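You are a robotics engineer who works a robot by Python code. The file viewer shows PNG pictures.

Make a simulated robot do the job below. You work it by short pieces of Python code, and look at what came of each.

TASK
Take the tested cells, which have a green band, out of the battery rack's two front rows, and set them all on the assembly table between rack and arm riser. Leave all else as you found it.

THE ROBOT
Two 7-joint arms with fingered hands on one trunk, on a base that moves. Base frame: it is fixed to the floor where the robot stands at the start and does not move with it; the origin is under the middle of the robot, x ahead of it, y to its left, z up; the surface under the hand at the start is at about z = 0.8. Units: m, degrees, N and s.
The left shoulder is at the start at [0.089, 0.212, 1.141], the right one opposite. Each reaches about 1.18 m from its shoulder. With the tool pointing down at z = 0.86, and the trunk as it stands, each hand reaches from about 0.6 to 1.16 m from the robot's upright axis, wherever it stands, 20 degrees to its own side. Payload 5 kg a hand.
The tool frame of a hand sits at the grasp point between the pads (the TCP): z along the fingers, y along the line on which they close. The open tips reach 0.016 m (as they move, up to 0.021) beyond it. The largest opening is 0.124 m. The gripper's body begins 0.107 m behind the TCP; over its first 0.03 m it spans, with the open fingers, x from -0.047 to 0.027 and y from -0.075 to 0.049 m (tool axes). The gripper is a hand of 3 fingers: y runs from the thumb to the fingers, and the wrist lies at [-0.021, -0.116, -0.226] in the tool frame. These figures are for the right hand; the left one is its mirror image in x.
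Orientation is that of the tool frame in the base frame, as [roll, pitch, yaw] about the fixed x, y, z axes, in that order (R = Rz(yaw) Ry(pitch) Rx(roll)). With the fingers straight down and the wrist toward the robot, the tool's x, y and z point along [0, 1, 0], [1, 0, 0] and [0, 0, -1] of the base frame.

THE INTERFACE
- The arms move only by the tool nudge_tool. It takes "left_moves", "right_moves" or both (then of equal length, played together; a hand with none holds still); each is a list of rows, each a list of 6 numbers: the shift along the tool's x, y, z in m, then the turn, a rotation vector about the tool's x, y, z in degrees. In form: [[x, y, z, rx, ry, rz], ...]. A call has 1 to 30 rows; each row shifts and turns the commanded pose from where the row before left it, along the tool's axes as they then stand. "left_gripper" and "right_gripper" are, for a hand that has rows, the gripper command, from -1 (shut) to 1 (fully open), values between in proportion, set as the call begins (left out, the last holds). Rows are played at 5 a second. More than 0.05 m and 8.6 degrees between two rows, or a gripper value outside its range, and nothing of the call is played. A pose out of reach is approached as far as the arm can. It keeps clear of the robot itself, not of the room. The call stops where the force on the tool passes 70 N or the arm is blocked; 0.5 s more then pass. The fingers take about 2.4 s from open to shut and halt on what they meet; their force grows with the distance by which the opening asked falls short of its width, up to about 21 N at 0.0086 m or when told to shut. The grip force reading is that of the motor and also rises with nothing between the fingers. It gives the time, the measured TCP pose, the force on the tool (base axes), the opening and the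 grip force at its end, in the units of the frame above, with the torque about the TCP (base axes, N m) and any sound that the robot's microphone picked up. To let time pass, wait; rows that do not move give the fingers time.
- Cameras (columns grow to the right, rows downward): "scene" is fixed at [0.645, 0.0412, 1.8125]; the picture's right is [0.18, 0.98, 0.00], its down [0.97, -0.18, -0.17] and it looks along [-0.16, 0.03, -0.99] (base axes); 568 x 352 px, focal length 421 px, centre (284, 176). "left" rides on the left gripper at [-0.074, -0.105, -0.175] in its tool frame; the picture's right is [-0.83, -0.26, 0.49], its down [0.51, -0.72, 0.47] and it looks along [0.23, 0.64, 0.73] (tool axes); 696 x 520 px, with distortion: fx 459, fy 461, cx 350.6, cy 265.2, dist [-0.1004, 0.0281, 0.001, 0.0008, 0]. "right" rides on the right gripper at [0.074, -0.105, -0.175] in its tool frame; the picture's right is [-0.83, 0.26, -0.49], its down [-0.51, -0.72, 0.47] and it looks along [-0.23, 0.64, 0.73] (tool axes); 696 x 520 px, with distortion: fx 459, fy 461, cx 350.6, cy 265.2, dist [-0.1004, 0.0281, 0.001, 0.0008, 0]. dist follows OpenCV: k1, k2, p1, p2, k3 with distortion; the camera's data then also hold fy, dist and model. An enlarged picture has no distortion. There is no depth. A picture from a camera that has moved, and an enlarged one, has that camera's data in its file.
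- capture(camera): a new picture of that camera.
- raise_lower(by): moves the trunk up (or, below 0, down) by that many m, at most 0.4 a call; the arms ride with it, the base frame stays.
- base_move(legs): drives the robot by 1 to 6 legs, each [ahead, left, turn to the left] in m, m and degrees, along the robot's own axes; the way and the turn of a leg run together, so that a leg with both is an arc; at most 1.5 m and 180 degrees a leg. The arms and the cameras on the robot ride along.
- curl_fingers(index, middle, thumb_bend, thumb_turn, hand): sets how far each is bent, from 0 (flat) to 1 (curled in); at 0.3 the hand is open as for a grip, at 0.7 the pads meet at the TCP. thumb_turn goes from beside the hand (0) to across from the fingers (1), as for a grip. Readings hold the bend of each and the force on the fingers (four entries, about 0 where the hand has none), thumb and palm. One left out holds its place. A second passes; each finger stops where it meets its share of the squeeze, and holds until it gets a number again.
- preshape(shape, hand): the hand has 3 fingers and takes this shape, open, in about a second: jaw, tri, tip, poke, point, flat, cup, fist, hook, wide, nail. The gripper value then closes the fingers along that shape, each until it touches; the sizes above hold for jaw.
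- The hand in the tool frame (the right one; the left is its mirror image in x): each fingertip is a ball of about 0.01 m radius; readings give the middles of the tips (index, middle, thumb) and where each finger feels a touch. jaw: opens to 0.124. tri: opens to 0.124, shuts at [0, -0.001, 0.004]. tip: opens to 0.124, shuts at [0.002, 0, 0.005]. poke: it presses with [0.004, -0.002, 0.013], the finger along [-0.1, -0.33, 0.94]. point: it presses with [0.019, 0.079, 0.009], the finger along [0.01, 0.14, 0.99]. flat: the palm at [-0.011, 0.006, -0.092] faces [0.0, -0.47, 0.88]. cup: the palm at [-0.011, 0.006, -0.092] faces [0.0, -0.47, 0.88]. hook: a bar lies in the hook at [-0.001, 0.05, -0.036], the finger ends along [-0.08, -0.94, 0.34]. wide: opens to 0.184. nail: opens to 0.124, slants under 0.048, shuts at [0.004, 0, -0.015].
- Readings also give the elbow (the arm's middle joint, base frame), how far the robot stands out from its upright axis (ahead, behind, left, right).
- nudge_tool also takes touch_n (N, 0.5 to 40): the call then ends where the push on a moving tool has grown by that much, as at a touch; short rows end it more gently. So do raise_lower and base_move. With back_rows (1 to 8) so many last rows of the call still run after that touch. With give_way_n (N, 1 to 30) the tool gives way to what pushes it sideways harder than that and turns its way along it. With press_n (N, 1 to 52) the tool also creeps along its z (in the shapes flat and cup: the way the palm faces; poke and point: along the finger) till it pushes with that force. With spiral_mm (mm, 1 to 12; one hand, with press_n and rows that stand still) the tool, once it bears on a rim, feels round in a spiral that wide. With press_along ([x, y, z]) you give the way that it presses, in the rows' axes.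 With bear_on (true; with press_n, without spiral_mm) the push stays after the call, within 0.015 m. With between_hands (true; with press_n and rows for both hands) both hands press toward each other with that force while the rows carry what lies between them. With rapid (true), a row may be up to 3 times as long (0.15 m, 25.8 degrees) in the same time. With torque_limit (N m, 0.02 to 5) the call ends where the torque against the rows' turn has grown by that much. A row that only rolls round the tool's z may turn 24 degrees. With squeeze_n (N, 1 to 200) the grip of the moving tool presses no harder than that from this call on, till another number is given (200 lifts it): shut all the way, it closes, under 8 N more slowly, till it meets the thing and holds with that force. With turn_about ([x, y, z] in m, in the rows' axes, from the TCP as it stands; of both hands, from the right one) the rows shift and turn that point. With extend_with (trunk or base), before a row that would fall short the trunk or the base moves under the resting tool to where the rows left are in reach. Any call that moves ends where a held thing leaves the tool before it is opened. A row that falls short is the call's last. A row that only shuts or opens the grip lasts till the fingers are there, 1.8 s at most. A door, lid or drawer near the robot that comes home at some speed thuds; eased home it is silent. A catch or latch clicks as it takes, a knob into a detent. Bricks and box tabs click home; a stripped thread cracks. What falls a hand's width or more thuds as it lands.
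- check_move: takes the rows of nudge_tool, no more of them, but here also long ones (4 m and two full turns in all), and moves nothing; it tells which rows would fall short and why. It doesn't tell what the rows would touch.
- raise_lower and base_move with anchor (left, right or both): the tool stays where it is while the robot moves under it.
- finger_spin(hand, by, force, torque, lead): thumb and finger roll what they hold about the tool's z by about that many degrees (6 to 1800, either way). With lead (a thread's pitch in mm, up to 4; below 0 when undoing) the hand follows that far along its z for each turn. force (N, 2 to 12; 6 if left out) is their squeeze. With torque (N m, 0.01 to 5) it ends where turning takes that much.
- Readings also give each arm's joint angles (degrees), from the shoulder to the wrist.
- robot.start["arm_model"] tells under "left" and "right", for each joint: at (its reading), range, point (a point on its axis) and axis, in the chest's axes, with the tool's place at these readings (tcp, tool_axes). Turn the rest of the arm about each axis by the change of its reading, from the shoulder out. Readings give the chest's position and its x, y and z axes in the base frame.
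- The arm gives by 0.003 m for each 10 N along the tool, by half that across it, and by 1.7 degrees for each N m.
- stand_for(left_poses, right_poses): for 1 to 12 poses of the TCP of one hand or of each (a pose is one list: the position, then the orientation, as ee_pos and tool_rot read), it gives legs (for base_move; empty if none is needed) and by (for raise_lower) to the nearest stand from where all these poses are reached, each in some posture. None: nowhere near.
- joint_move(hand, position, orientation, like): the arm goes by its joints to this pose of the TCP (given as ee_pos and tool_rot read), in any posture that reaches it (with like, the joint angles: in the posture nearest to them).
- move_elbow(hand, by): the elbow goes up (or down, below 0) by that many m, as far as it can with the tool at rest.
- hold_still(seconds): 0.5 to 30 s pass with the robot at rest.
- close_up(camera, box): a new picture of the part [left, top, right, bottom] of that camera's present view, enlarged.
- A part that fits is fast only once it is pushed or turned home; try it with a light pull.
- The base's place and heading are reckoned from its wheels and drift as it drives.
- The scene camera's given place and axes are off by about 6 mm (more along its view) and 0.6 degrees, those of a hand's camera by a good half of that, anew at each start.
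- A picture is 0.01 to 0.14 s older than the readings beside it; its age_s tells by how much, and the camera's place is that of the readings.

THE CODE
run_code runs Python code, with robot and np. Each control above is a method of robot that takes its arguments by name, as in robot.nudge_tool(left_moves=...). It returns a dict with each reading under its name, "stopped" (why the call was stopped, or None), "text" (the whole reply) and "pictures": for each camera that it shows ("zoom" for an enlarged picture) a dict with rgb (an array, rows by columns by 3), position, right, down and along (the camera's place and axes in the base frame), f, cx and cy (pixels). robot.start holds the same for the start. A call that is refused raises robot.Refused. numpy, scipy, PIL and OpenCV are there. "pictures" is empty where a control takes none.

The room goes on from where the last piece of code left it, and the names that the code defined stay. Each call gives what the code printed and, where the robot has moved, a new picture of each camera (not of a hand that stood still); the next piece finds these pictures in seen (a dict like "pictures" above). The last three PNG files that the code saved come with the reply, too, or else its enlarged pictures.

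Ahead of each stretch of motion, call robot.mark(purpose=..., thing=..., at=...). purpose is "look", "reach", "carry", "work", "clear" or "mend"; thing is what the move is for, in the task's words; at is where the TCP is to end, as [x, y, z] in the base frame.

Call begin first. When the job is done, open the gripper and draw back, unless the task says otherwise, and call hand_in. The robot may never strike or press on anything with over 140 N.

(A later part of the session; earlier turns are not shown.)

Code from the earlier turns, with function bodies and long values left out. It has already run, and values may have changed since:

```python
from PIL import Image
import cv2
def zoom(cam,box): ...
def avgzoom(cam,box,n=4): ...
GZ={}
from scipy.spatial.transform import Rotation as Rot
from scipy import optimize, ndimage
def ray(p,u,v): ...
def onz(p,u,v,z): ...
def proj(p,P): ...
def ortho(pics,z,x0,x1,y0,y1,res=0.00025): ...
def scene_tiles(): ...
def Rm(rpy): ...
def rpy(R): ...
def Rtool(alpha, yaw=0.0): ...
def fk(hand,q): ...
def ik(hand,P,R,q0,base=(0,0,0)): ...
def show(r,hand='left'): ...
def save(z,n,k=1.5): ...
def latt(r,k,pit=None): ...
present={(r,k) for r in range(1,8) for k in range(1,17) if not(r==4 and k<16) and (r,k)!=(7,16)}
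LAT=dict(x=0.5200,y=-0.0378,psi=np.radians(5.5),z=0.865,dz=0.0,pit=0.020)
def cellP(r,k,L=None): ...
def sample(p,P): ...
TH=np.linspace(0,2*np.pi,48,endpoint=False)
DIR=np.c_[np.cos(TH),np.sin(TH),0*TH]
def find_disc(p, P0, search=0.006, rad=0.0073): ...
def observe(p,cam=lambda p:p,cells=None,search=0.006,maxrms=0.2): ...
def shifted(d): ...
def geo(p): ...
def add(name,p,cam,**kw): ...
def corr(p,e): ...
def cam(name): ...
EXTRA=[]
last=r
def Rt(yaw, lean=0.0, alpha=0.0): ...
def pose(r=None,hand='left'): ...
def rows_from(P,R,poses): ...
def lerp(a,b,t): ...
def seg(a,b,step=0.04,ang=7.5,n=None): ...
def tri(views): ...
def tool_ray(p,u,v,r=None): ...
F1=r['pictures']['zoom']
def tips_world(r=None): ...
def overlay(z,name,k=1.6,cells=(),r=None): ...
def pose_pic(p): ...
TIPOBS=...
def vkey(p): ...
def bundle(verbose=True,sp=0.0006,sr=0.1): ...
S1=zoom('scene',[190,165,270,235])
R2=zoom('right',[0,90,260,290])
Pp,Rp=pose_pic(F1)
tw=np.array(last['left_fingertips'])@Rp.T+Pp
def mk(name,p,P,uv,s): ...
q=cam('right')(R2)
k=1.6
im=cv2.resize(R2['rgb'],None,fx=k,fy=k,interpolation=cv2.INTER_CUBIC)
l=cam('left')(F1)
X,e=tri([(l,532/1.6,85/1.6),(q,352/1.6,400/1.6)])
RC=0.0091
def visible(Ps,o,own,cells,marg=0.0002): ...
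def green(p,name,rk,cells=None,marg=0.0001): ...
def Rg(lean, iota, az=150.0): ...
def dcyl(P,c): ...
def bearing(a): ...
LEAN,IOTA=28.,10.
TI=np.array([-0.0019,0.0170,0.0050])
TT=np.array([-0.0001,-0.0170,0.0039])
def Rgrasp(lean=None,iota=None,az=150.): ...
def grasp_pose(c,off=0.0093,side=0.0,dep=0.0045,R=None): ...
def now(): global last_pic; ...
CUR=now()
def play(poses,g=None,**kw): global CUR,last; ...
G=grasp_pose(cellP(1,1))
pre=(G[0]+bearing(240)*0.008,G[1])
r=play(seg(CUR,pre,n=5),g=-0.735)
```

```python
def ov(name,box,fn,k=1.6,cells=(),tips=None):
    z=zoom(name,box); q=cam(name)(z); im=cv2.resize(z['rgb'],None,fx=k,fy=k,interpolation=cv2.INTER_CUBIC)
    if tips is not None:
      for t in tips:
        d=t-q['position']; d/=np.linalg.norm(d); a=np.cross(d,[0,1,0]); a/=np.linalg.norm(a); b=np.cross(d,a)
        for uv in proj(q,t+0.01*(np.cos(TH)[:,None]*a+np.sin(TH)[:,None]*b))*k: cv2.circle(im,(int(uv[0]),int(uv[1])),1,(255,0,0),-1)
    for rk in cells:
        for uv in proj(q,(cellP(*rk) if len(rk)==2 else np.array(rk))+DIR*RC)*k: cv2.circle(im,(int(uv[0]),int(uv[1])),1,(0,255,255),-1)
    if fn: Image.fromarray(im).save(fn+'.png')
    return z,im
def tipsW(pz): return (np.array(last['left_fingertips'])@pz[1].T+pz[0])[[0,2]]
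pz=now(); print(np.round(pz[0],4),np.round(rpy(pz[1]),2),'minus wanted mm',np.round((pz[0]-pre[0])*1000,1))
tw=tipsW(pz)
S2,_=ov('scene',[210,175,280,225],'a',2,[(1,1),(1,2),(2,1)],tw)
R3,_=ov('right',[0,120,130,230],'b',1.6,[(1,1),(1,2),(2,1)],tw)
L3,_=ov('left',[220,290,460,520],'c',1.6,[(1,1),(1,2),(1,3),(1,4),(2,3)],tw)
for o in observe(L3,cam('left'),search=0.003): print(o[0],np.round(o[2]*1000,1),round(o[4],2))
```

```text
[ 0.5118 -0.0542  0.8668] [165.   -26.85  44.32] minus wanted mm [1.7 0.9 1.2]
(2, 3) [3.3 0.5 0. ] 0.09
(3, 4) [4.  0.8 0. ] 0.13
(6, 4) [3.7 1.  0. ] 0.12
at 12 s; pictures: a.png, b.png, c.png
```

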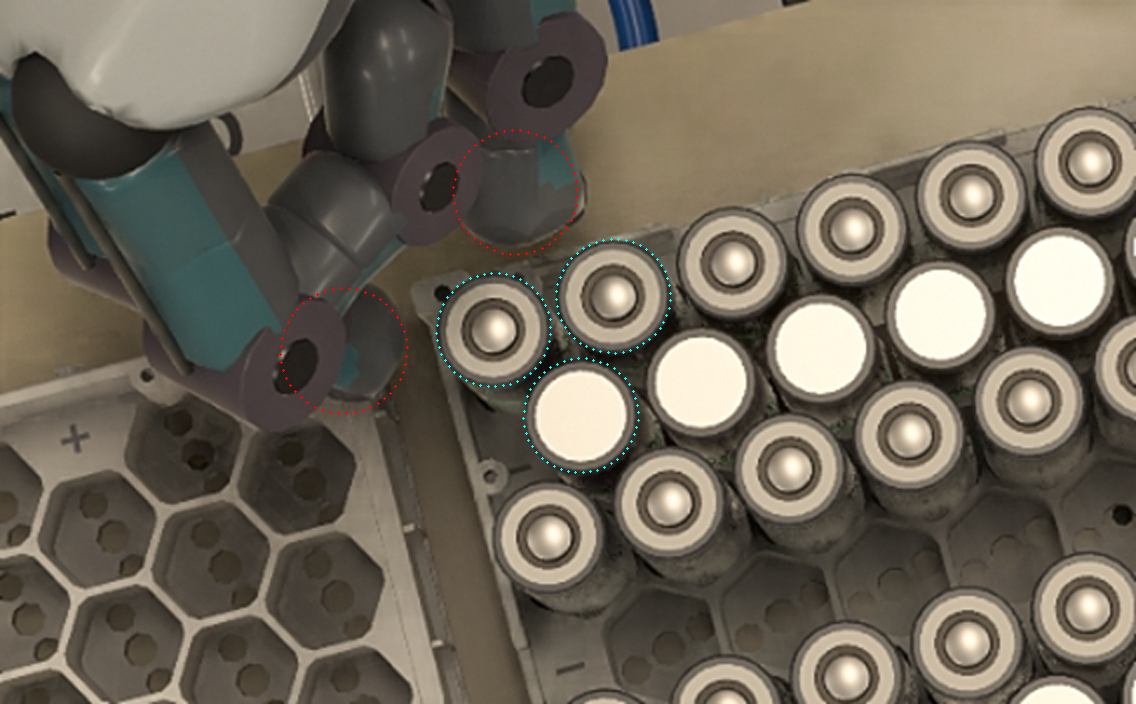

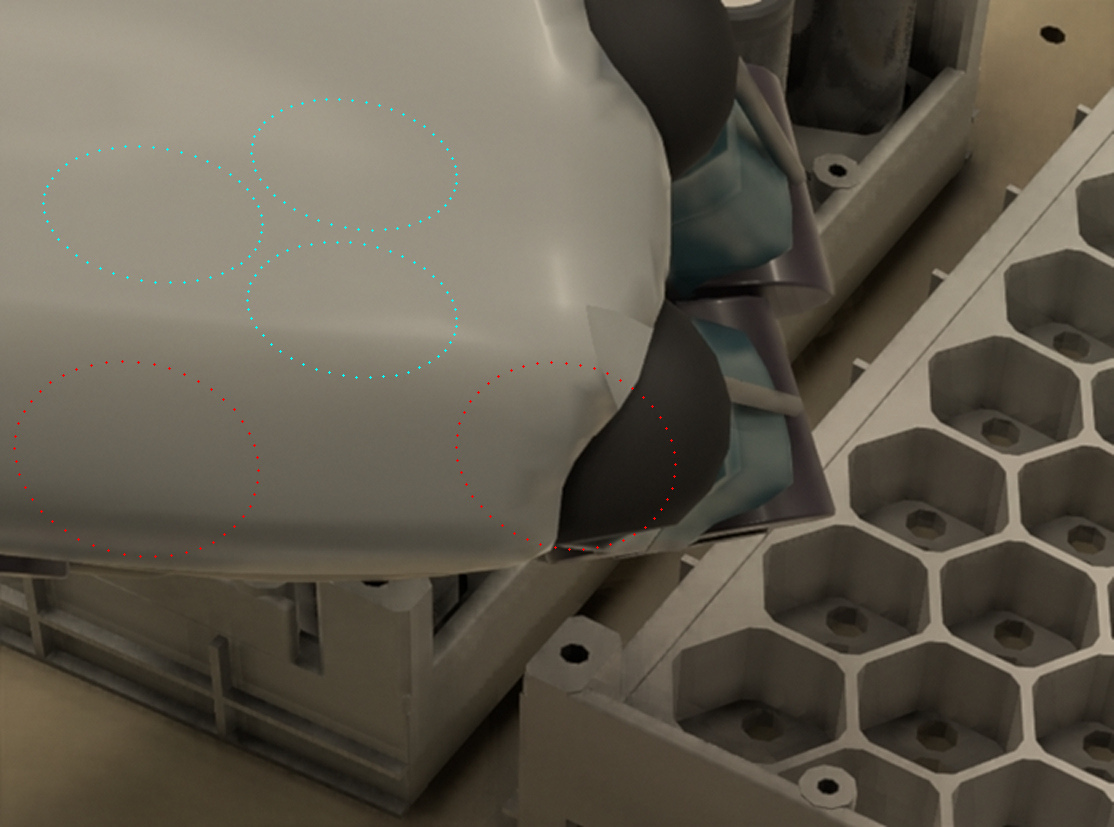

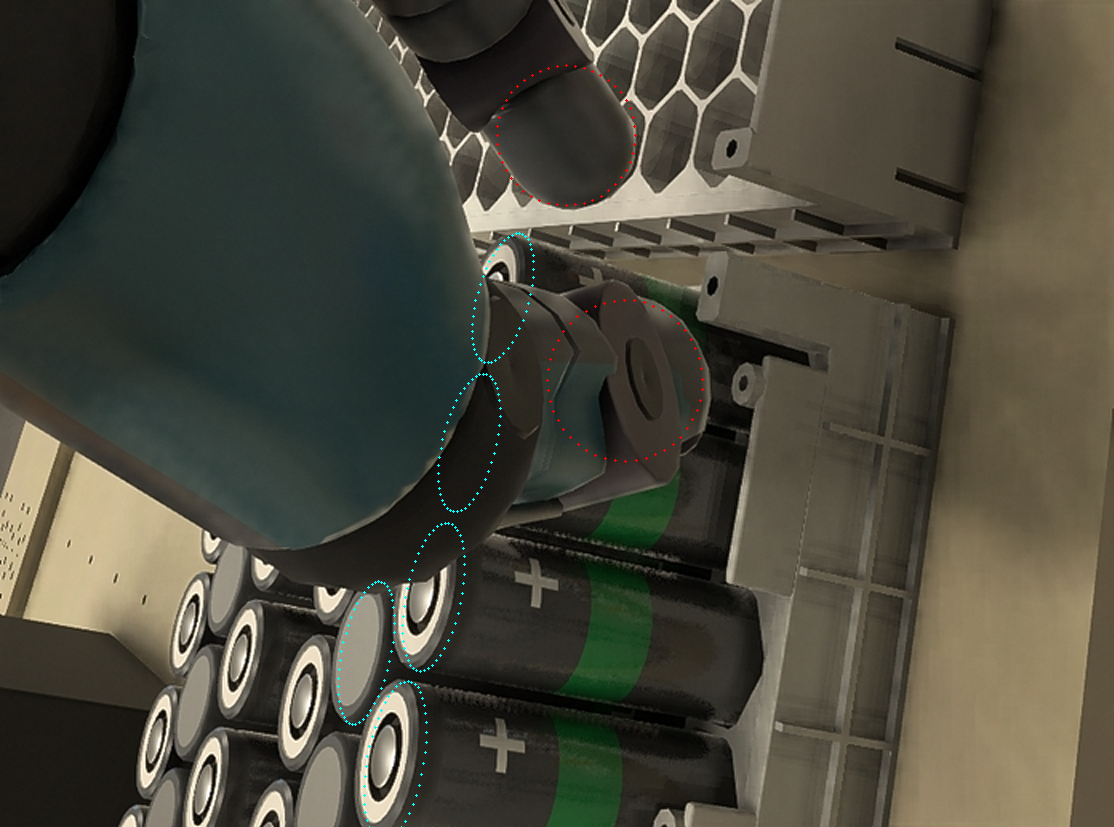

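```python
ALL=set(present)
def locate(box=(215,425,345,520),verbose=True):
    z=zoom('left',list(box)); P,R=pose_pic(z); q0=cam('left')(z); e=np.zeros(6)
    def moved(e):
        q=dict(q0); D=Rot.from_rotvec(e[3:]).as_matrix()
        q['position']=P+e[:3]+D@(q0['position']-P)
        for k in('right','down','along'): q[k]=D@q0[k]
        return q
    for search in (0.006,0.0015):
        ob=observe(z,lambda p:moved(e),cells=present,search=search,maxrms=0.25)
        if len(ob)<3: print('few cells',len(ob)); return P,R
        Pc=np.array([cellP(*o[0]) for o in ob]); uv=np.array([o[1] for o in ob])
        def f(x):
            q=moved(x); d=(Pc-q['position'])@q['along']
            return np.r_[((proj(q,Pc)-uv)*d[:,None]/q['f']/0.0001).ravel(),x[:3]/0.0012,x[3:]/np.radians(0.15)]
        s=optimize.least_squares(f,e,x_scale=0.001,loss='cauchy',f_scale=2); e=s.x
    sd=np.sqrt(np.diag(np.linalg.inv(s.jac.T@s.jac)))
    if verbose: print('locate n',len(ob),'shift mm',np.round(e[:3]*1000,2),'deg',np.round(np.degrees(e[3:]),2),'sd',np.round(sd[:3]*1000,2),'res',np.round(np.median(np.abs(s.fun[:-6])),2))
    return P+e[:3],Rot.from_rotvec(e[3:]).as_matrix()@R
pv=locate(); print(np.round(pv[0],4),'minus wanted',np.round((pv[0]-pre[0])*1000,1))
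S2,_=ov('scene',[215,180,265,215],'a',2,[(1,1),(1,2),(2,1)],tipsW(pv))
```

```text
locate n 7 shift mm [-1.51 -0.19 -0.98] deg [ 0.01 -0.01 -0.03] sd [1.   0.24 0.47] res 0.33
[ 0.5103 -0.0544  0.8658] minus wanted [0.2 0.7 0.2]
at 12 s; pictures: a.png
```

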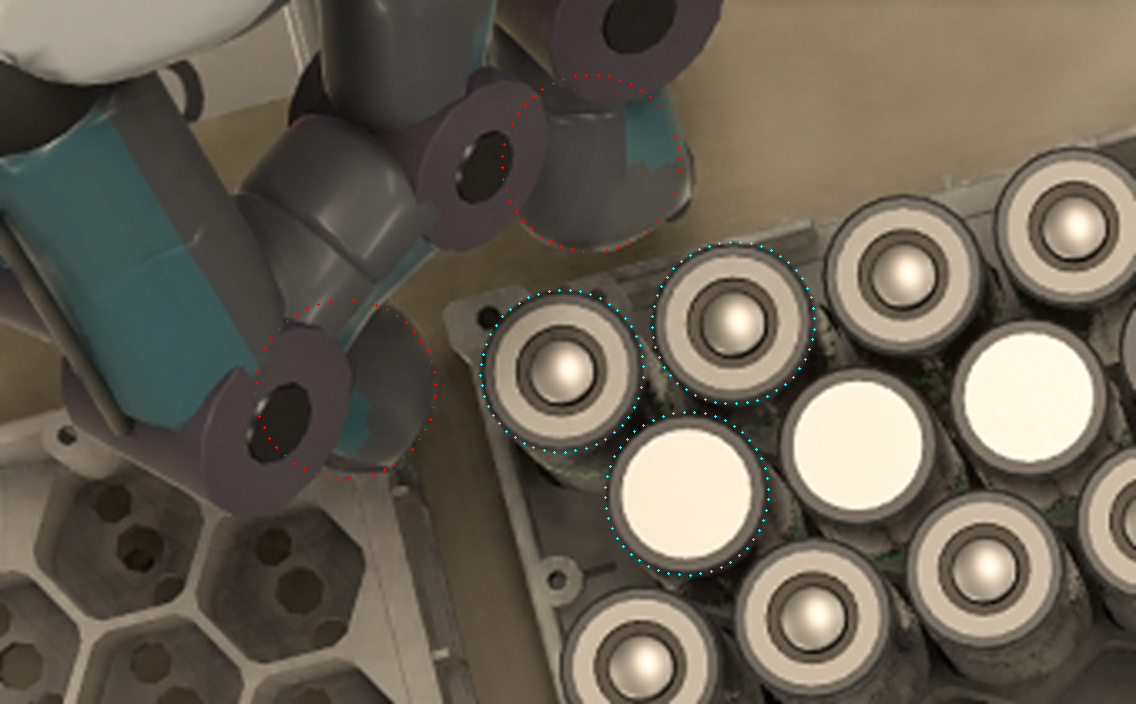

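```python
RC=0.0090
CUR=pv
G=grasp_pose(cellP(1,1),off=0.0096)
robot.mark(purpose='reach',thing='first tested cell of the front row',at=list(map(float,G[0])))
r=play(seg(CUR,G,n=3)); show(r)
pv=locate(); print('minus wanted',np.round((pv[0]-G[0])*1000,1))
_=ov('scene',[220,183,270,218],'a',2,[(1,1),(1,2),(2,1)],tipsW(pv))
r=play([G],g=-1,squeeze_n=6); print(r['text'])
_=ov('scene',[220,183,270,218],'b',2,[(1,1),(1,2),(2,1)],tipsW(pv))
_=ov('left',[260,290,440,470],'c',1.6,[(1,1),(1,2)],tipsW(pv))
```

```text
t 12.5 stopped None
  ee_pos [0.5148, -0.0532, 0.8656]
  tool_rot [165.8, -26.8, 43.7]
  ft_force [-0.5, -0.6, 0.0]
  ft_torque [-0.01, 0.02, 0.04]
  width 0.0147
  grasp_force 0.1
  bend [0.64, 0.93, 0.66, 1.0]
  finger forces [0.0, 0.0, 0.0, 0.0, 0.1, 0.0]
  fingertips [[-0.0017, 0.0192, 0.0048], [0.0117, -0.0038, -0.0574], [0.0004, -0.0188, 0.0043]]
  joint angles [73.7, 19.9, -37.1, 109.3, 24.4, -73.2, -10.8]
  elbow [0.1006, 0.302, 0.8114]
locate n 6 shift mm [-0.72  0.34 -0.8 ] deg [ 0.01  0.01 -0.08] sd [0.89 0.24 0.44] res 0.33
minus wanted [-2.4 -1.7  0.4]
time: 13.8
left_ee_pos: [0.5127, -0.0532, 0.8666]
left_tool_rot: [165.8, -26.8, 43.8]
left_ft_force: [-2.9, -0.1, 0.5]
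left_mean force: [-1.11, -0.01, 0.08]
left_ft_torque: [0.0, -0.01, -0.03]
left_width: 0.0
left_grasp_force: 5.0
left_shape: tip
left_bend: [0.7, 0.96, 0.7, 1.0]
left_finger forces: [0.0, 0.0, 0.0, 0.0, 3.7, 0.0]
left_fingertips: [[-0.0046, 0.0085, 0.0057], [0.0122, -0.0045, -0.0629], [-0.0011, -0.0086, 0.0042]]
left_touch: [-, -, [0.0028, -0.0035, 0.007]]
left_joint angles: [73.7, 19.9, -37.1, 109.4, 24.4, -73.4, -10.7]
left_elbow: [0.1006, 0.302, 0.8114]
right_ee_pos: [0.4124, -0.285, 1.0254]
right_tool_rot: [-180.0, 0.1, 90.0]
right_ft_force: [-0.1, -0.7, -0.3]
right_mean force: [0.02, 0.01, 0.1]
right_ft_torque: [0.04, -0.02, 0.02]
right_width: 0.1236
right_grasp_force: 0.1
right_shape: jaw
right_bend: [0.3, 0.3, 0.3, 0.97]
right_finger forces: [0.0, 0.1, 0.0, 0.0, 0.0, 0.1]
right_fingertips: [[0.0093, 0.0713, 0.0044], [-0.0157, 0.0726, 0.0048], [-0.0003, -0.0722, 0.0018]]
right_joint angles: [99.8, 52.6, -45.6, 119.4, -122.7, 97.4, -129.3]
right_elbow: [0.0773, -0.6236, 1.0392]
left joints allow a turn about the tool's z of: [210.0, -150.0]
trunk travel left (down, up): [-0.333, 0.231]
robot x, y, heading: [-0.3041, -0.0489, -0.1]
stands out: [0.854, 0.288, 0.442, 0.671]
chest position: [-0.2341, -0.0504, 1.1523]
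chest axes: [[0.8349, -0.0012, -0.5504], [0.0015, 1.0, 0.0], [0.5504, -0.0008, 0.8349]]
at 14 s; pictures: scene, left, a.png, b.png, c.png
```

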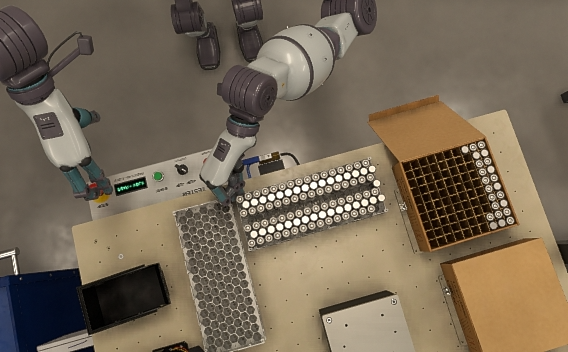

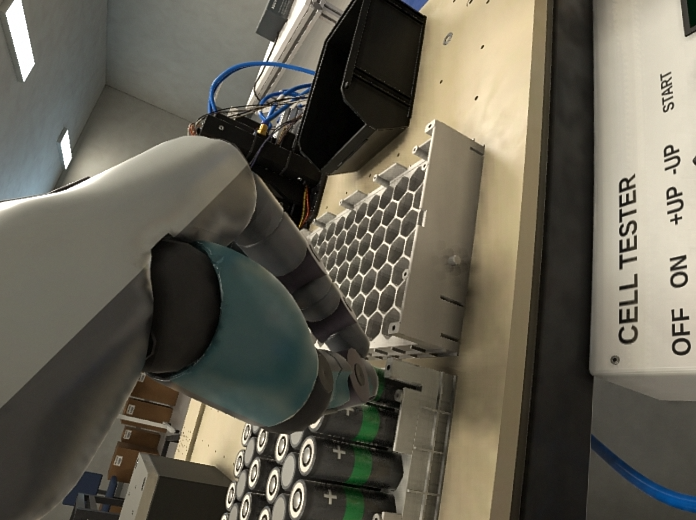

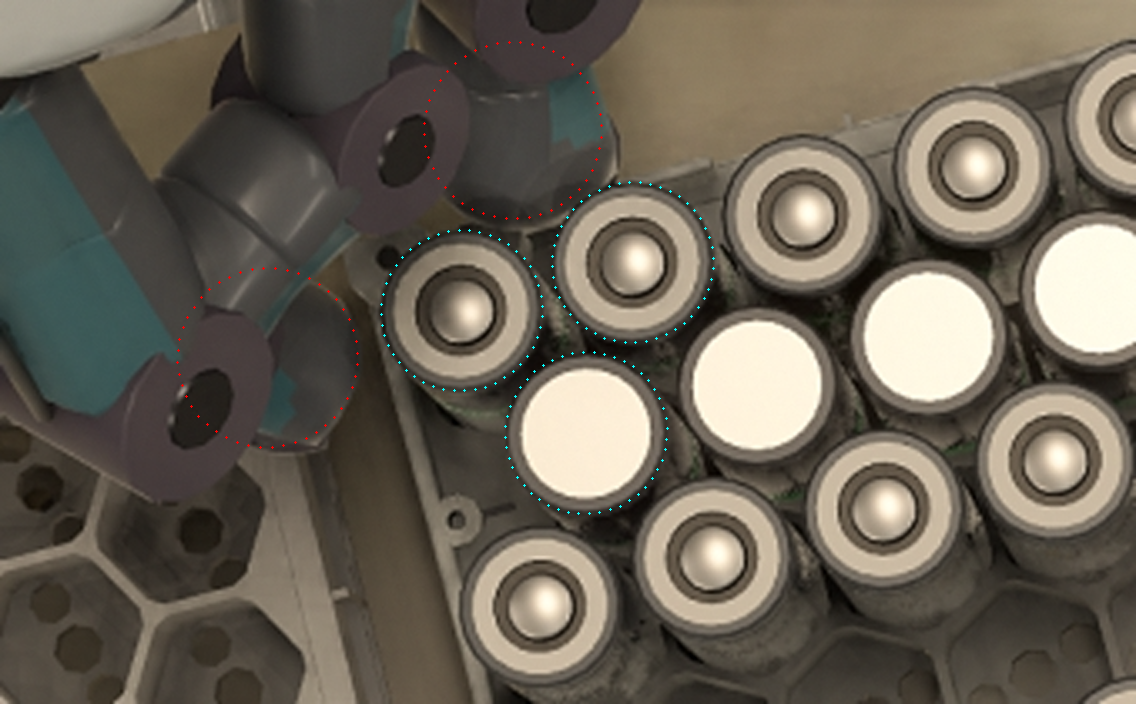

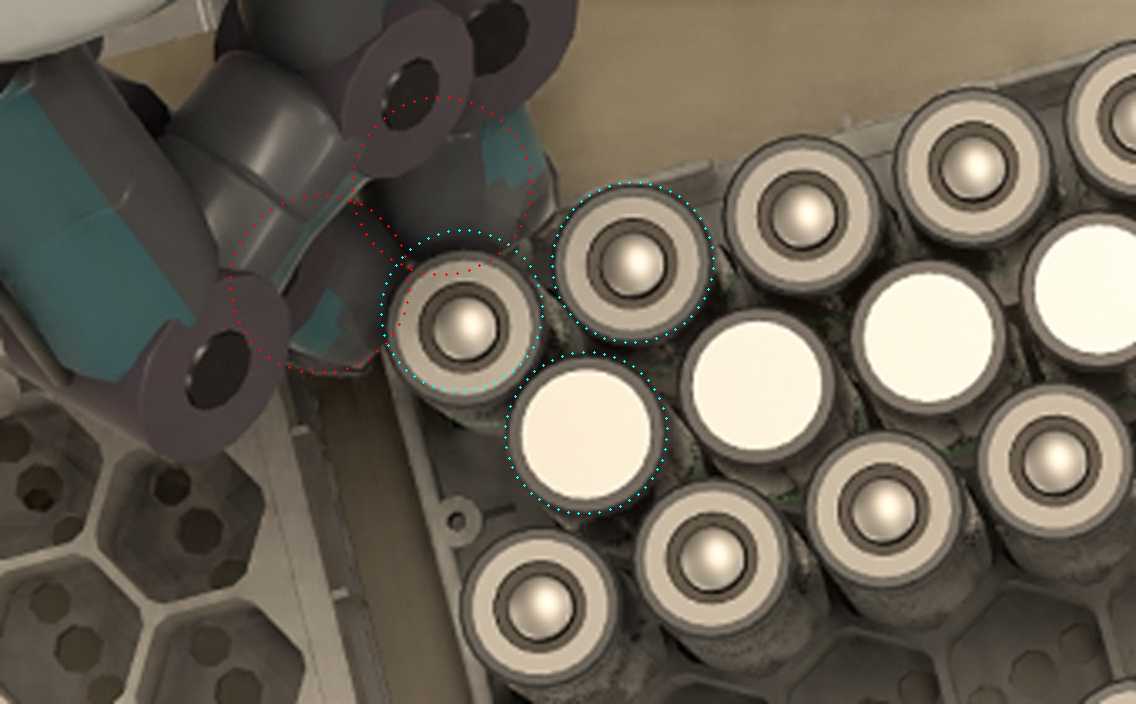

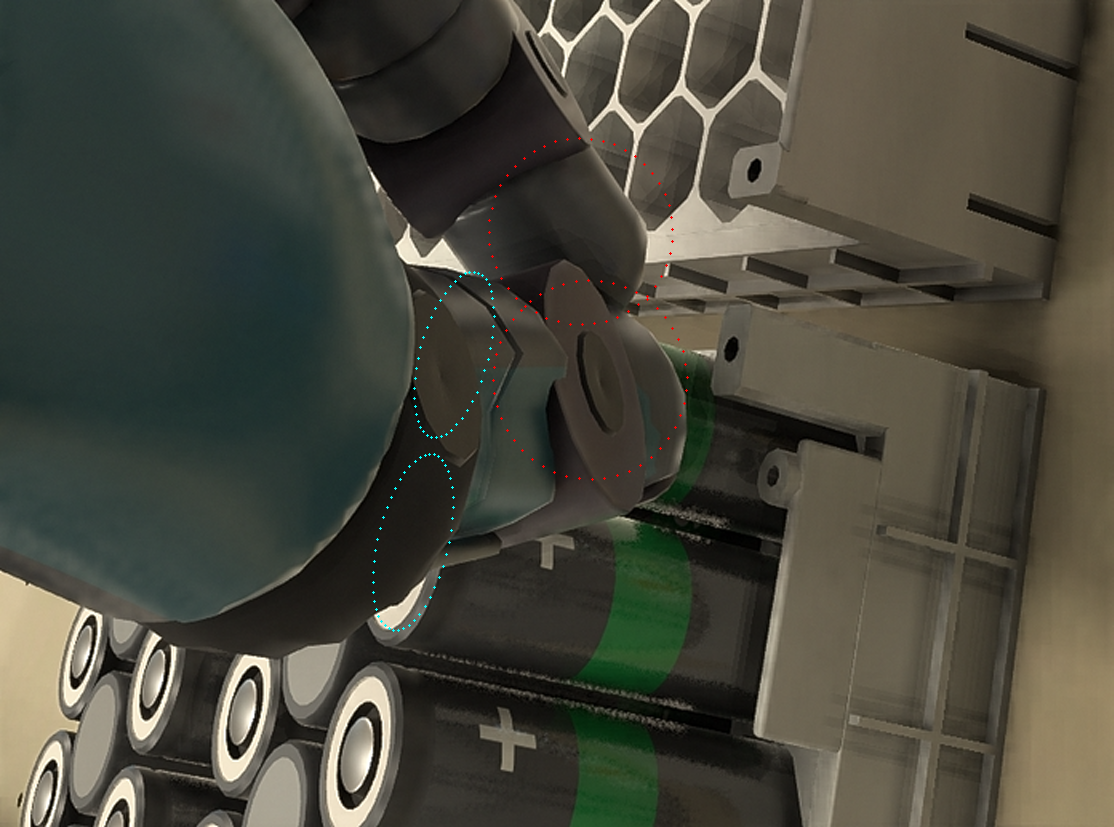

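```python
robot.mark(purpose='mend',thing='first tested cell of the front row',at=list(map(float,G[0])))
r=play([G],g=-0.735); show(r)
def dark_blob(z,uv,rad):
    g=ndimage.gaussian_filter(z['rgb'].astype(float).mean(2),1.0); u,v=uv
    Y,X=np.mgrid[:g.shape[0],:g.shape[1]]; d=np.hypot(X+0.5-u,Y+0.5-v)
    sm=ndimage.gaussian_filter(g,rad*0.5); dog=sm-ndimage.gaussian_filter(g,rad*1.3); dog[d>rad*1.5]=1e9
    j,i=np.unravel_index(np.argmin(dog),g.shape); d=np.hypot(X-i,Y-j)
    lo=np.median(g[d<rad*0.4]); hi=np.median(g[(d>rad*1.3)&(d<rad*1.7)])
    lab,n=ndimage.label(ndimage.binary_opening((g<(lo+hi)/2)&(d<rad*1.6),iterations=2)); m=ndimage.binary_fill_holes(lab==lab[j,i])
    if lab[j,i]==0: return None
    return np.array([X[m].mean()+0.5,Y[m].mean()+0.5]),int(m.sum()),round(lo),round(hi)
Sref=S2
S3,im=ov('scene',[215,176,270,215],'a',2,[(1,1),(1,2),(2,1)],tipsW(locate()))
print(Sref['f'],S3['f'])
print(dark_blob(Sref,(281/2,423/2),17),dark_blob(Sref,(485/2,166/2),17))
```

```text
t 14.8 stopped None
  ee_pos [0.5151, -0.0524, 0.8658]
  tool_rot [165.6, -26.8, 43.8]
  ft_force [-0.1, -0.2, 0.2]
  ft_torque [-0.01, -0.03, -0.02]
  width 0.0153
  grasp_force 0.1
  bend [0.63, 0.93, 0.65, 1.0]
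  finger forces [0.0, 0.0, 0.0, 0.0, 0.0, 0.1]
  fingertips [[-0.0017, 0.0177, 0.0059], [0.0128, -0.0035, -0.0572], [0.0007, -0.019, 0.0026]]
  joint angles [73.7, 19.9, -37.1, 109.3, 24.4, -73.3, -10.8]
  elbow [0.1006, 0.302, 0.8114]
locate n 6 shift mm [-0.57 -0.17 -0.21] deg [ 0.02  0.04 -0.07] sd [0.87 0.23 0.43] res 0.24
4234.0 3799.8
(array([140.53510759, 212.13080408]), 883, 32, 64) (array([242.92060086,  84.25822604]), 699, 33, 63)
at 15 s; pictures: scene, left, a.png
```

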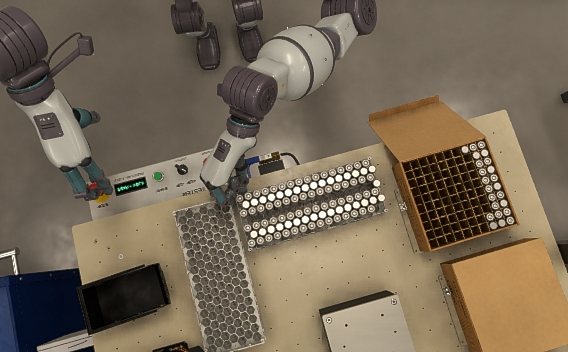

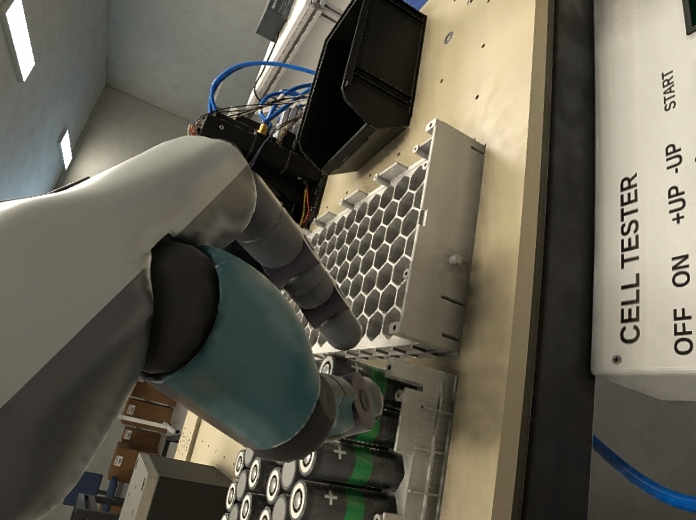

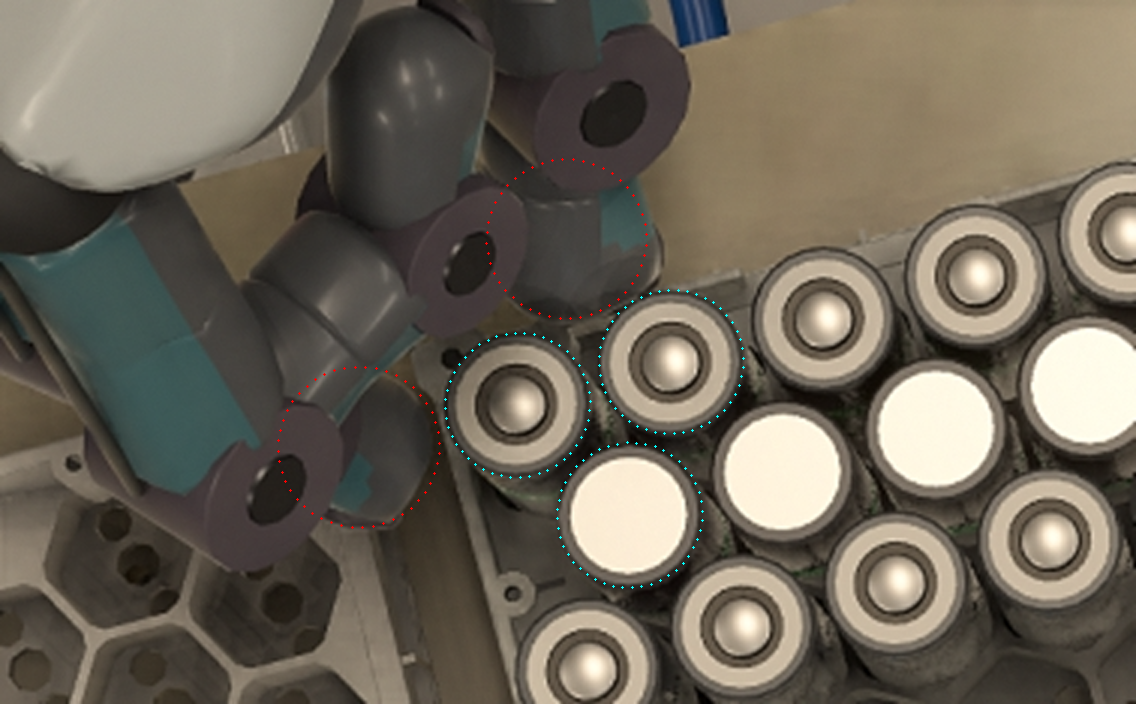

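```python
G2=(G[0]+bearing(60)*0.003,G[1])
r=play(seg(CUR,G2,n=2)); show(r)
pv=locate(); print('minus G',np.round((pv[0]-G[0])*1000,1))
TOPEN=np.array([[-0.0017,0.0190,0.0052],[0.0004,-0.0190,0.0036]])
S4,im=ov('scene',[215,176,270,215],'a',2,[(1,1),(1,2),(2,1)],TOPEN@pv[1].T+pv[0])
for uv in ((277,489),(470,263),(612,114)):
    a=dark_blob(S3,np.array(uv)/2,16); b=dark_blob(S4,np.array(uv)/2+[7,8],16)
    q=cam('scene')(S3); d=onz(q,*b[0],0.9)-onz(q,*a[0],0.9); print(a,b,np.round(d*1000,2),round(d@bearing(60)*1000,2),round(d@bearing(330)*1000,2))
```

```text
t 15.5 stopped None
  ee_pos [0.5163, -0.0519, 0.8647]
  tool_rot [165.8, -26.9, 43.8]
  ft_force [-1.6, -0.9, 0.1]
  ft_torque [-0.01, -0.01, 0.02]
  width 0.0154
  grasp_force 0.0
  bend [0.63, 0.93, 0.64, 1.0]
  finger forces [0.0, 0.1, 0.0, 0.0, 1.2, 0.0]
  fingertips [[-0.0017, 0.0177, 0.0059], [0.0128, -0.0035, -0.0572], [-0.0004, -0.02, 0.0041]]
  joint angles [73.7, 20.0, -37.0, 109.0, 24.6, -73.0, -11.0]
  elbow [0.1003, 0.3046, 0.8118]
locate n 6 shift mm [-0.65  0.38  0.02] deg [ 0.03 -0.02 -0.01] sd [0.87 0.22 0.42] res 0.26
minus G [ 0.1  0.  -0.6]
(array([139.14857143, 245.46      ]), 700, 31, 64) (array([147.77546628, 254.87015782]), 697, 32, 64) [2.62 1.68 0.  ] 3.1 -0.15
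(array([235.61669659, 132.42459605]), 557, 32, 61) (array([243.5198556 , 141.54151625]), 554, 31, 61) [2.54 1.51 0.  ] 2.94 -0.23
(array([306.96780073,  57.39185905]), 823, 30, 60) (array([314.58364084,  64.93419434]), 813, 31, 60) [2.16 1.5  0.  ] 2.63 -0.02
at 16 s; pictures: scene, a.png
```

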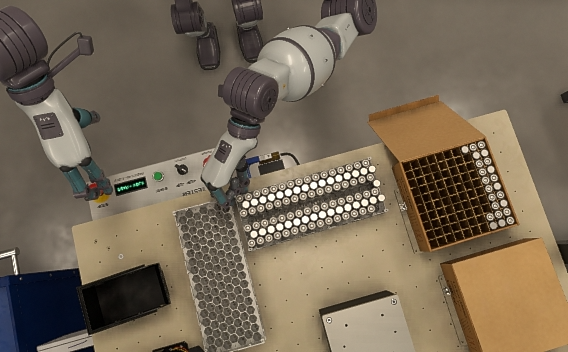

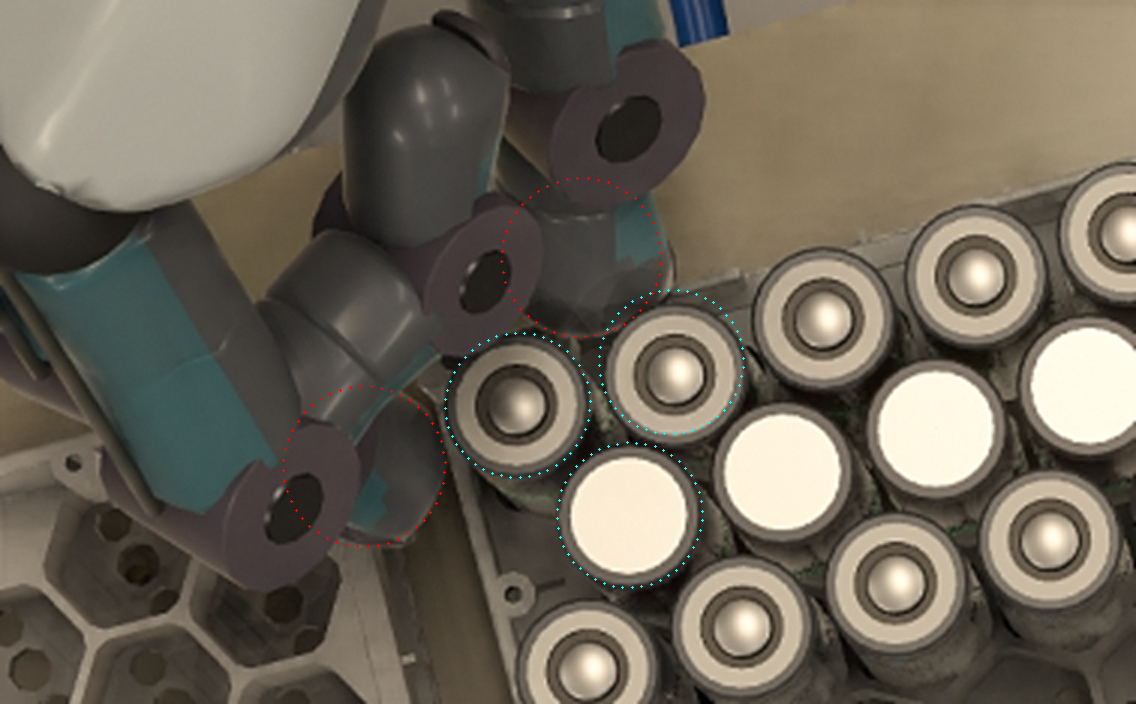

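```python
def brief(r): print('t',r['time'],'stop',r['stopped'],'w',r['left_width'],'gf',r['left_grasp_force'],'F',r['left_ft_force'],'ff',r['left_finger forces'],'tips',r['left_fingertips'][0],r['left_fingertips'][2],'touch',r.get('left_touch'),'pos',r['left_ee_pos'],[ (k,r[k]) for k in r if 'sound' in k or 'heard' in k])
r=play([G2],g=-1,squeeze_n=5); brief(r)
_=ov('scene',[215,176,270,215],'a',2,[(1,1),(1,2),(2,1)],tipsW(pv))
r=robot.hold_still(seconds=1.0); last=r; brief(r)
_=ov('scene',[215,176,270,215],'b',2,[(1,1),(1,2),(2,1)],tipsW(pv))
```

```text
t 17.0 stop None w 0.0037 gf 5.9 F [-2.0, -1.9, 0.8] ff [3.7, 0.0, 0.1, 0.0, 3.1, 0.0] tips [-0.0037, 0.0081, 0.0054] [-0.002, -0.0127, 0.0029] touch [[0.0016, 0.0041, 0.0063], None, [0.0041, -0.0071, 0.0072]] pos [0.5163, -0.0531, 0.865] []
t 18.0 stop None w 0.0035 gf 5.1 F [-2.8, -3.0, 0.7] ff [3.7, 0.0, 0.0, 0.0, 3.0, 0.0] tips [-0.0037, 0.0081, 0.0054] [-0.002, -0.0127, 0.0029] touch [[0.0027, 0.0038, 0.0071], None, [0.0049, -0.006, 0.0071]] pos [0.5163, -0.0531, 0.8651] []
at 18 s; pictures: scene, left, a.png, b.png
```

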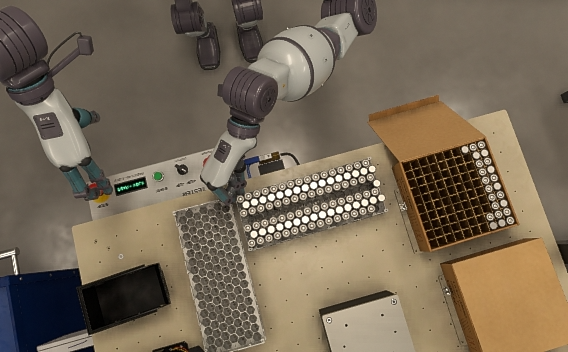

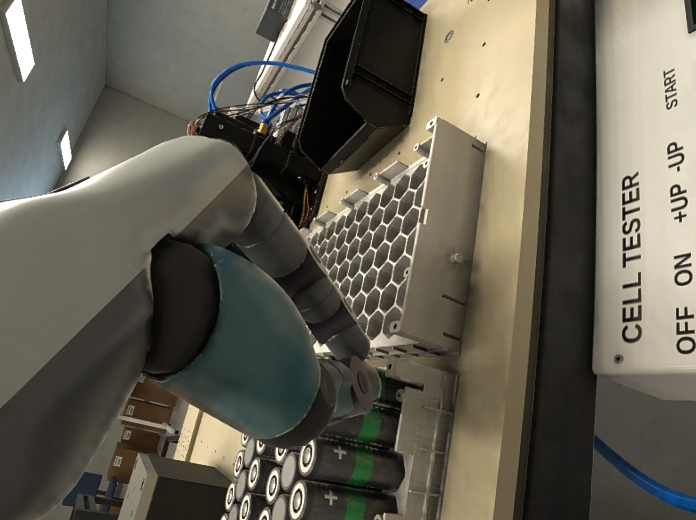

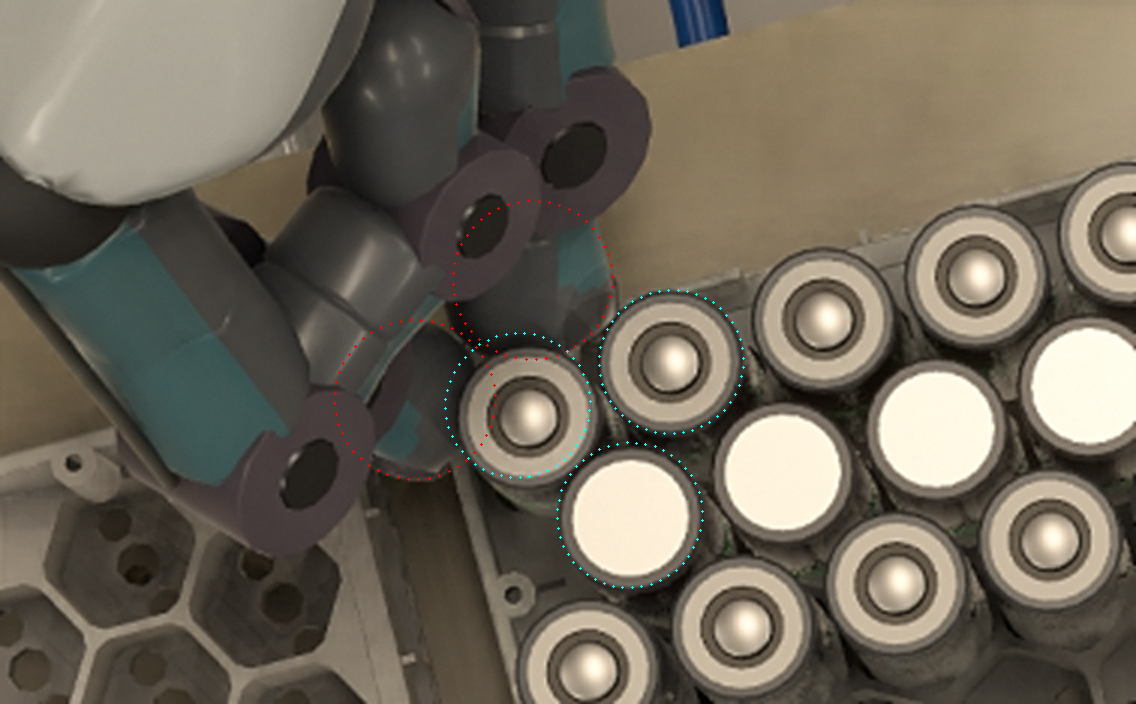

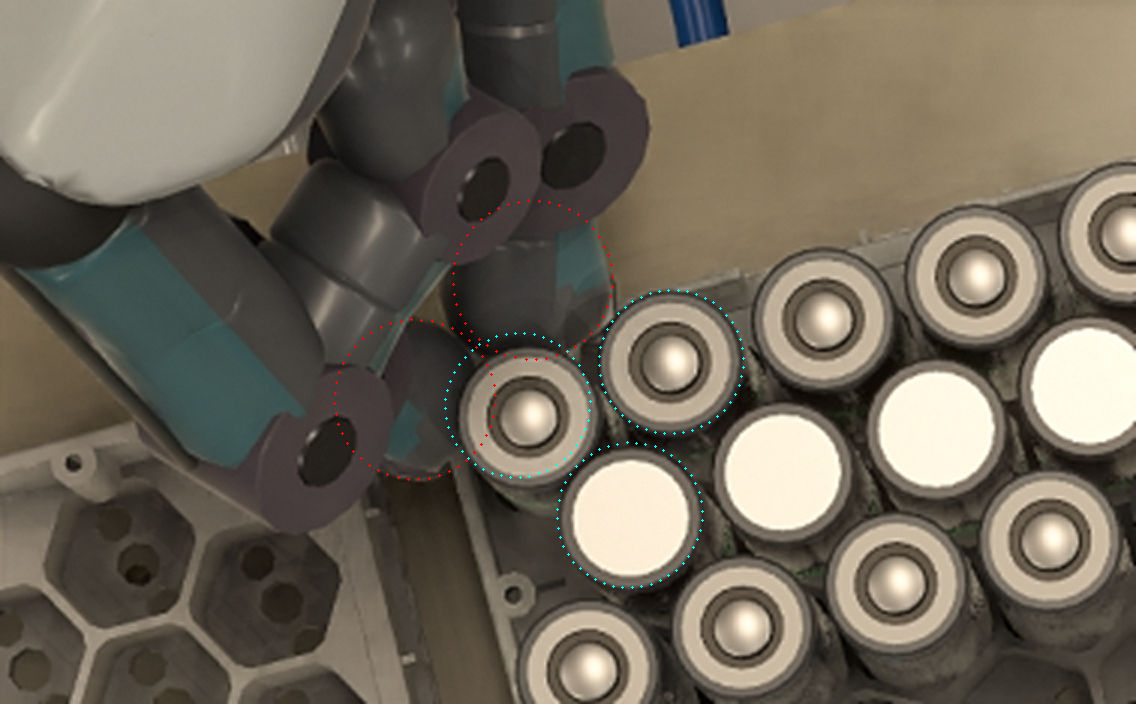

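```python
robot.mark(purpose='mend',thing='first tested cell of the front row',at=list(map(float,G2[0]-[0,0,0.006])))
G3=(G2[0]-np.array([0,0,0.006]),G2[1])
r=play(seg(CUR,G3,n=3)+[G3]*4); brief(r); print(r.get('left_mean force'),r['left_ft_torque'])
pv=locate(); print('minus G',np.round((pv[0]-G[0])*1000,1))
_=ov('scene',[215,176,270,215],'a',2,[(1,1),(1,2),(2,1)],tipsW(pv))
_=ov('left',[290,310,410,440],'b',1.6,[(1,1),(1,2)],tipsW(pv))
```

```text
t 19.4 stop None w 0.0035 gf 5.0 F [-2.8, -2.7, 2.3] ff [3.6, 0.0, 0.1, 0.1, 2.9, 0.0] tips [-0.0044, 0.0058, 0.0047] [-0.0007, -0.0113, 0.0019] touch [[0.0009, 0.0019, 0.0058], None, [0.0014, -0.0037, 0.0058]] pos [0.5157, -0.0528, 0.8601] []
[-2.96, -1.97, 2.05] [0.0, -0.01, 0.01]
locate n 9 shift mm [-0.72  1.01 -0.37] deg [ 0.02 -0.11  0.05] sd [0.94 0.25 0.44] res 0.76
minus G [-1.6 -1.5 -5.4]
at 19 s; pictures: scene, left, a.png, b.png
```

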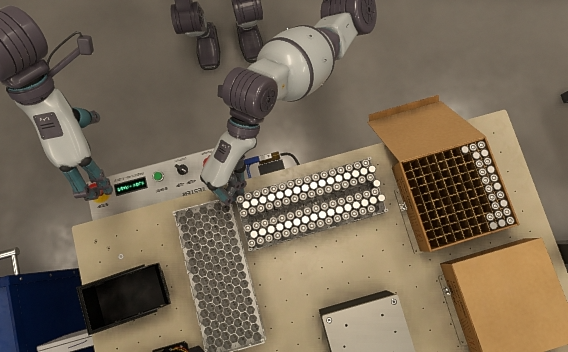

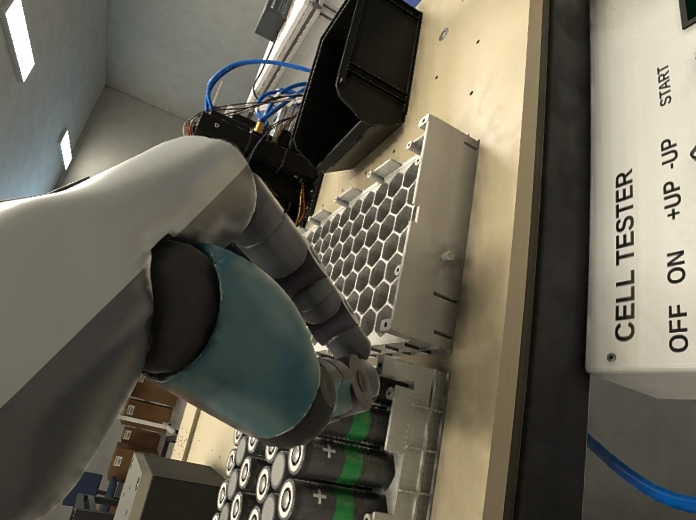

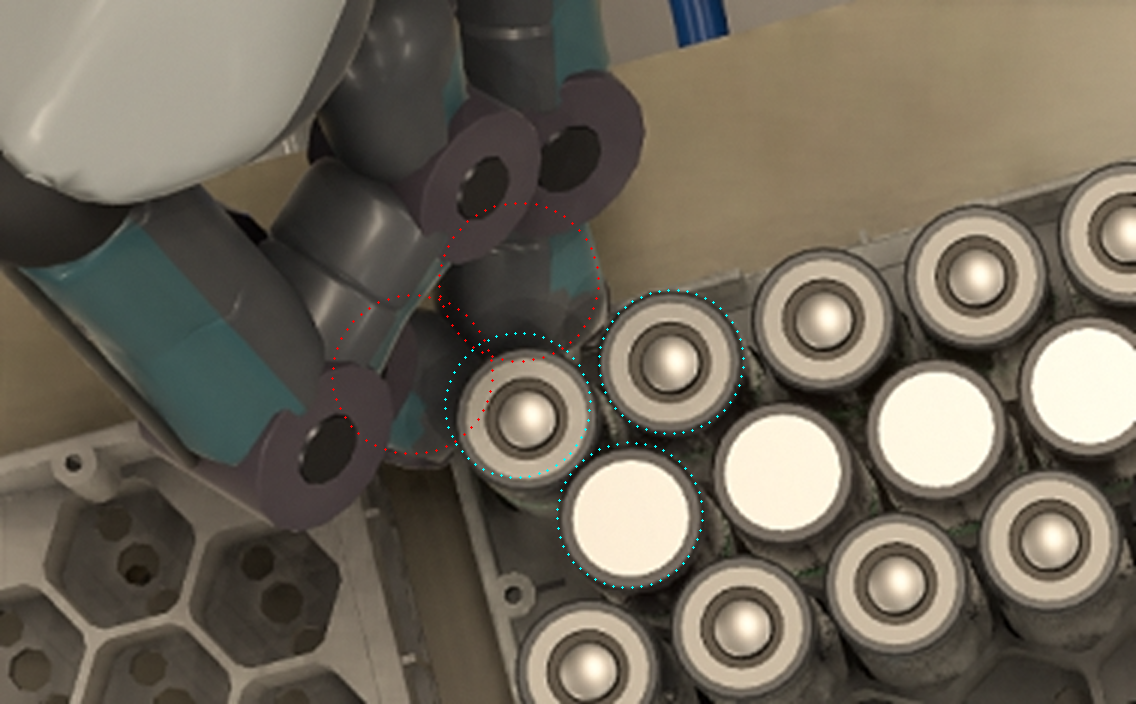

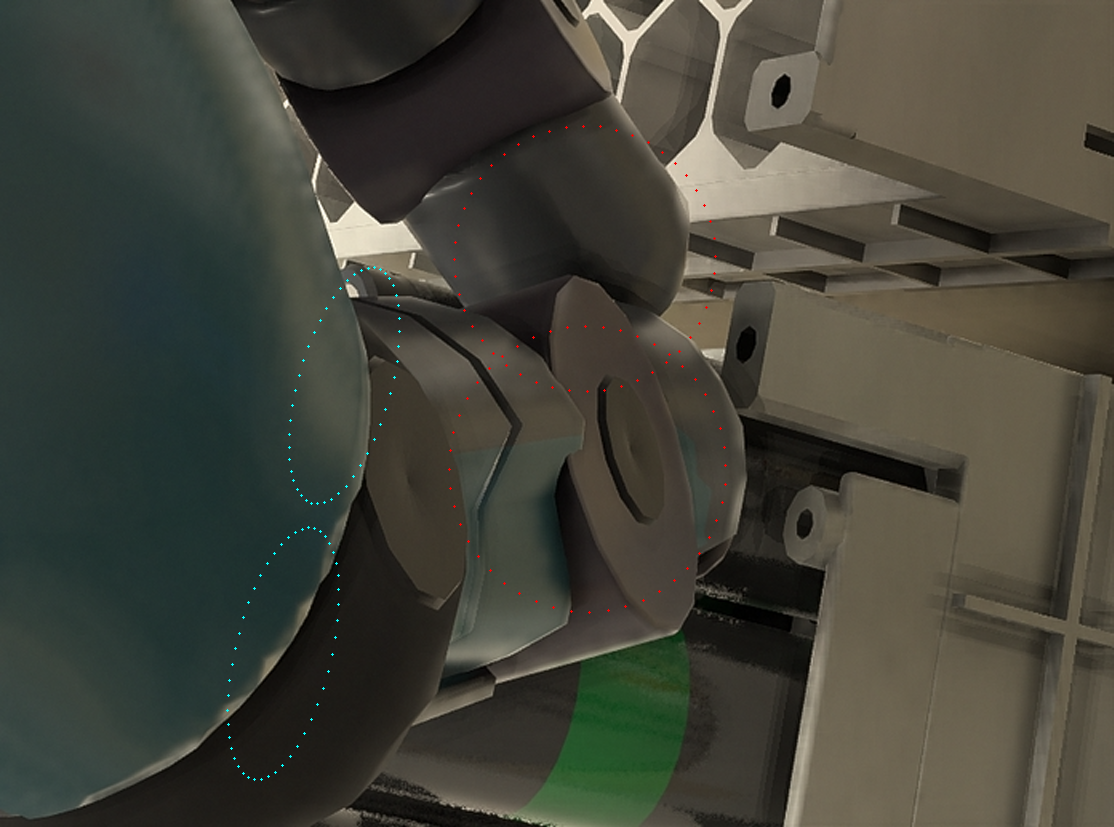

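```python
TI=np.array([-0.0015,0.0170,0.0052]); TT=np.array([0.0002,-0.0170,0.0036])
def gpose(c,az=150.,off=0.0093,side=0.0,dep=0.0045):
    R=Rgrasp(az=az); M=c+bearing(az+90)*off+bearing(az+180)*side; M=M-[0,0,dep+(R@(TI-TT))[2]/2]
    return M-R@((TI+TT)/2),R
c=cellP(1,1)
CUR=(G[0]+np.array([0,0,-0.006])+bearing(60)*0.0003,G[1])   # where the hand stands once unloaded
way=[gpose(c,az=150-25*t,off=0.0097-0.0072*t,side=0.0005,dep=0.0105-0.006*t) for t in (0.2,0.4,0.6,0.8,1.0)]
robot.mark(purpose='mend',thing='first tested cell of the front row',at=list(map(float,way[-1][0])))
r=play([CUR,CUR,CUR]+way,g=-0.68); brief(r); GA=way[-1]
pv=locate(); print('minus wanted',np.round((pv[0]-GA[0])*1000,1))
_=ov('scene',[215,176,270,215],'a',2,[(1,1),(1,2),(2,1)],tipsW(pv))
```

```text
t 23.1 stop None w 0.0193 gf 0.0 F [0.1, 0.1, -0.6] ff [0.0, 0.1, 0.0, 0.0, 0.1, 0.0] tips [-0.0017, 0.0205, 0.0054] [-0.0001, -0.0212, 0.0039] touch None pos [0.5213, -0.0491, 0.8658] []
locate n 9 shift mm [ 0.25 -0.61  0.44] deg [0.07 0.09 0.4 ] sd [0.73 0.52 0.4 ] res 0.74
minus wanted [-0.7 -0.8  0.8]
at 23 s; pictures: scene, left, a.png
```

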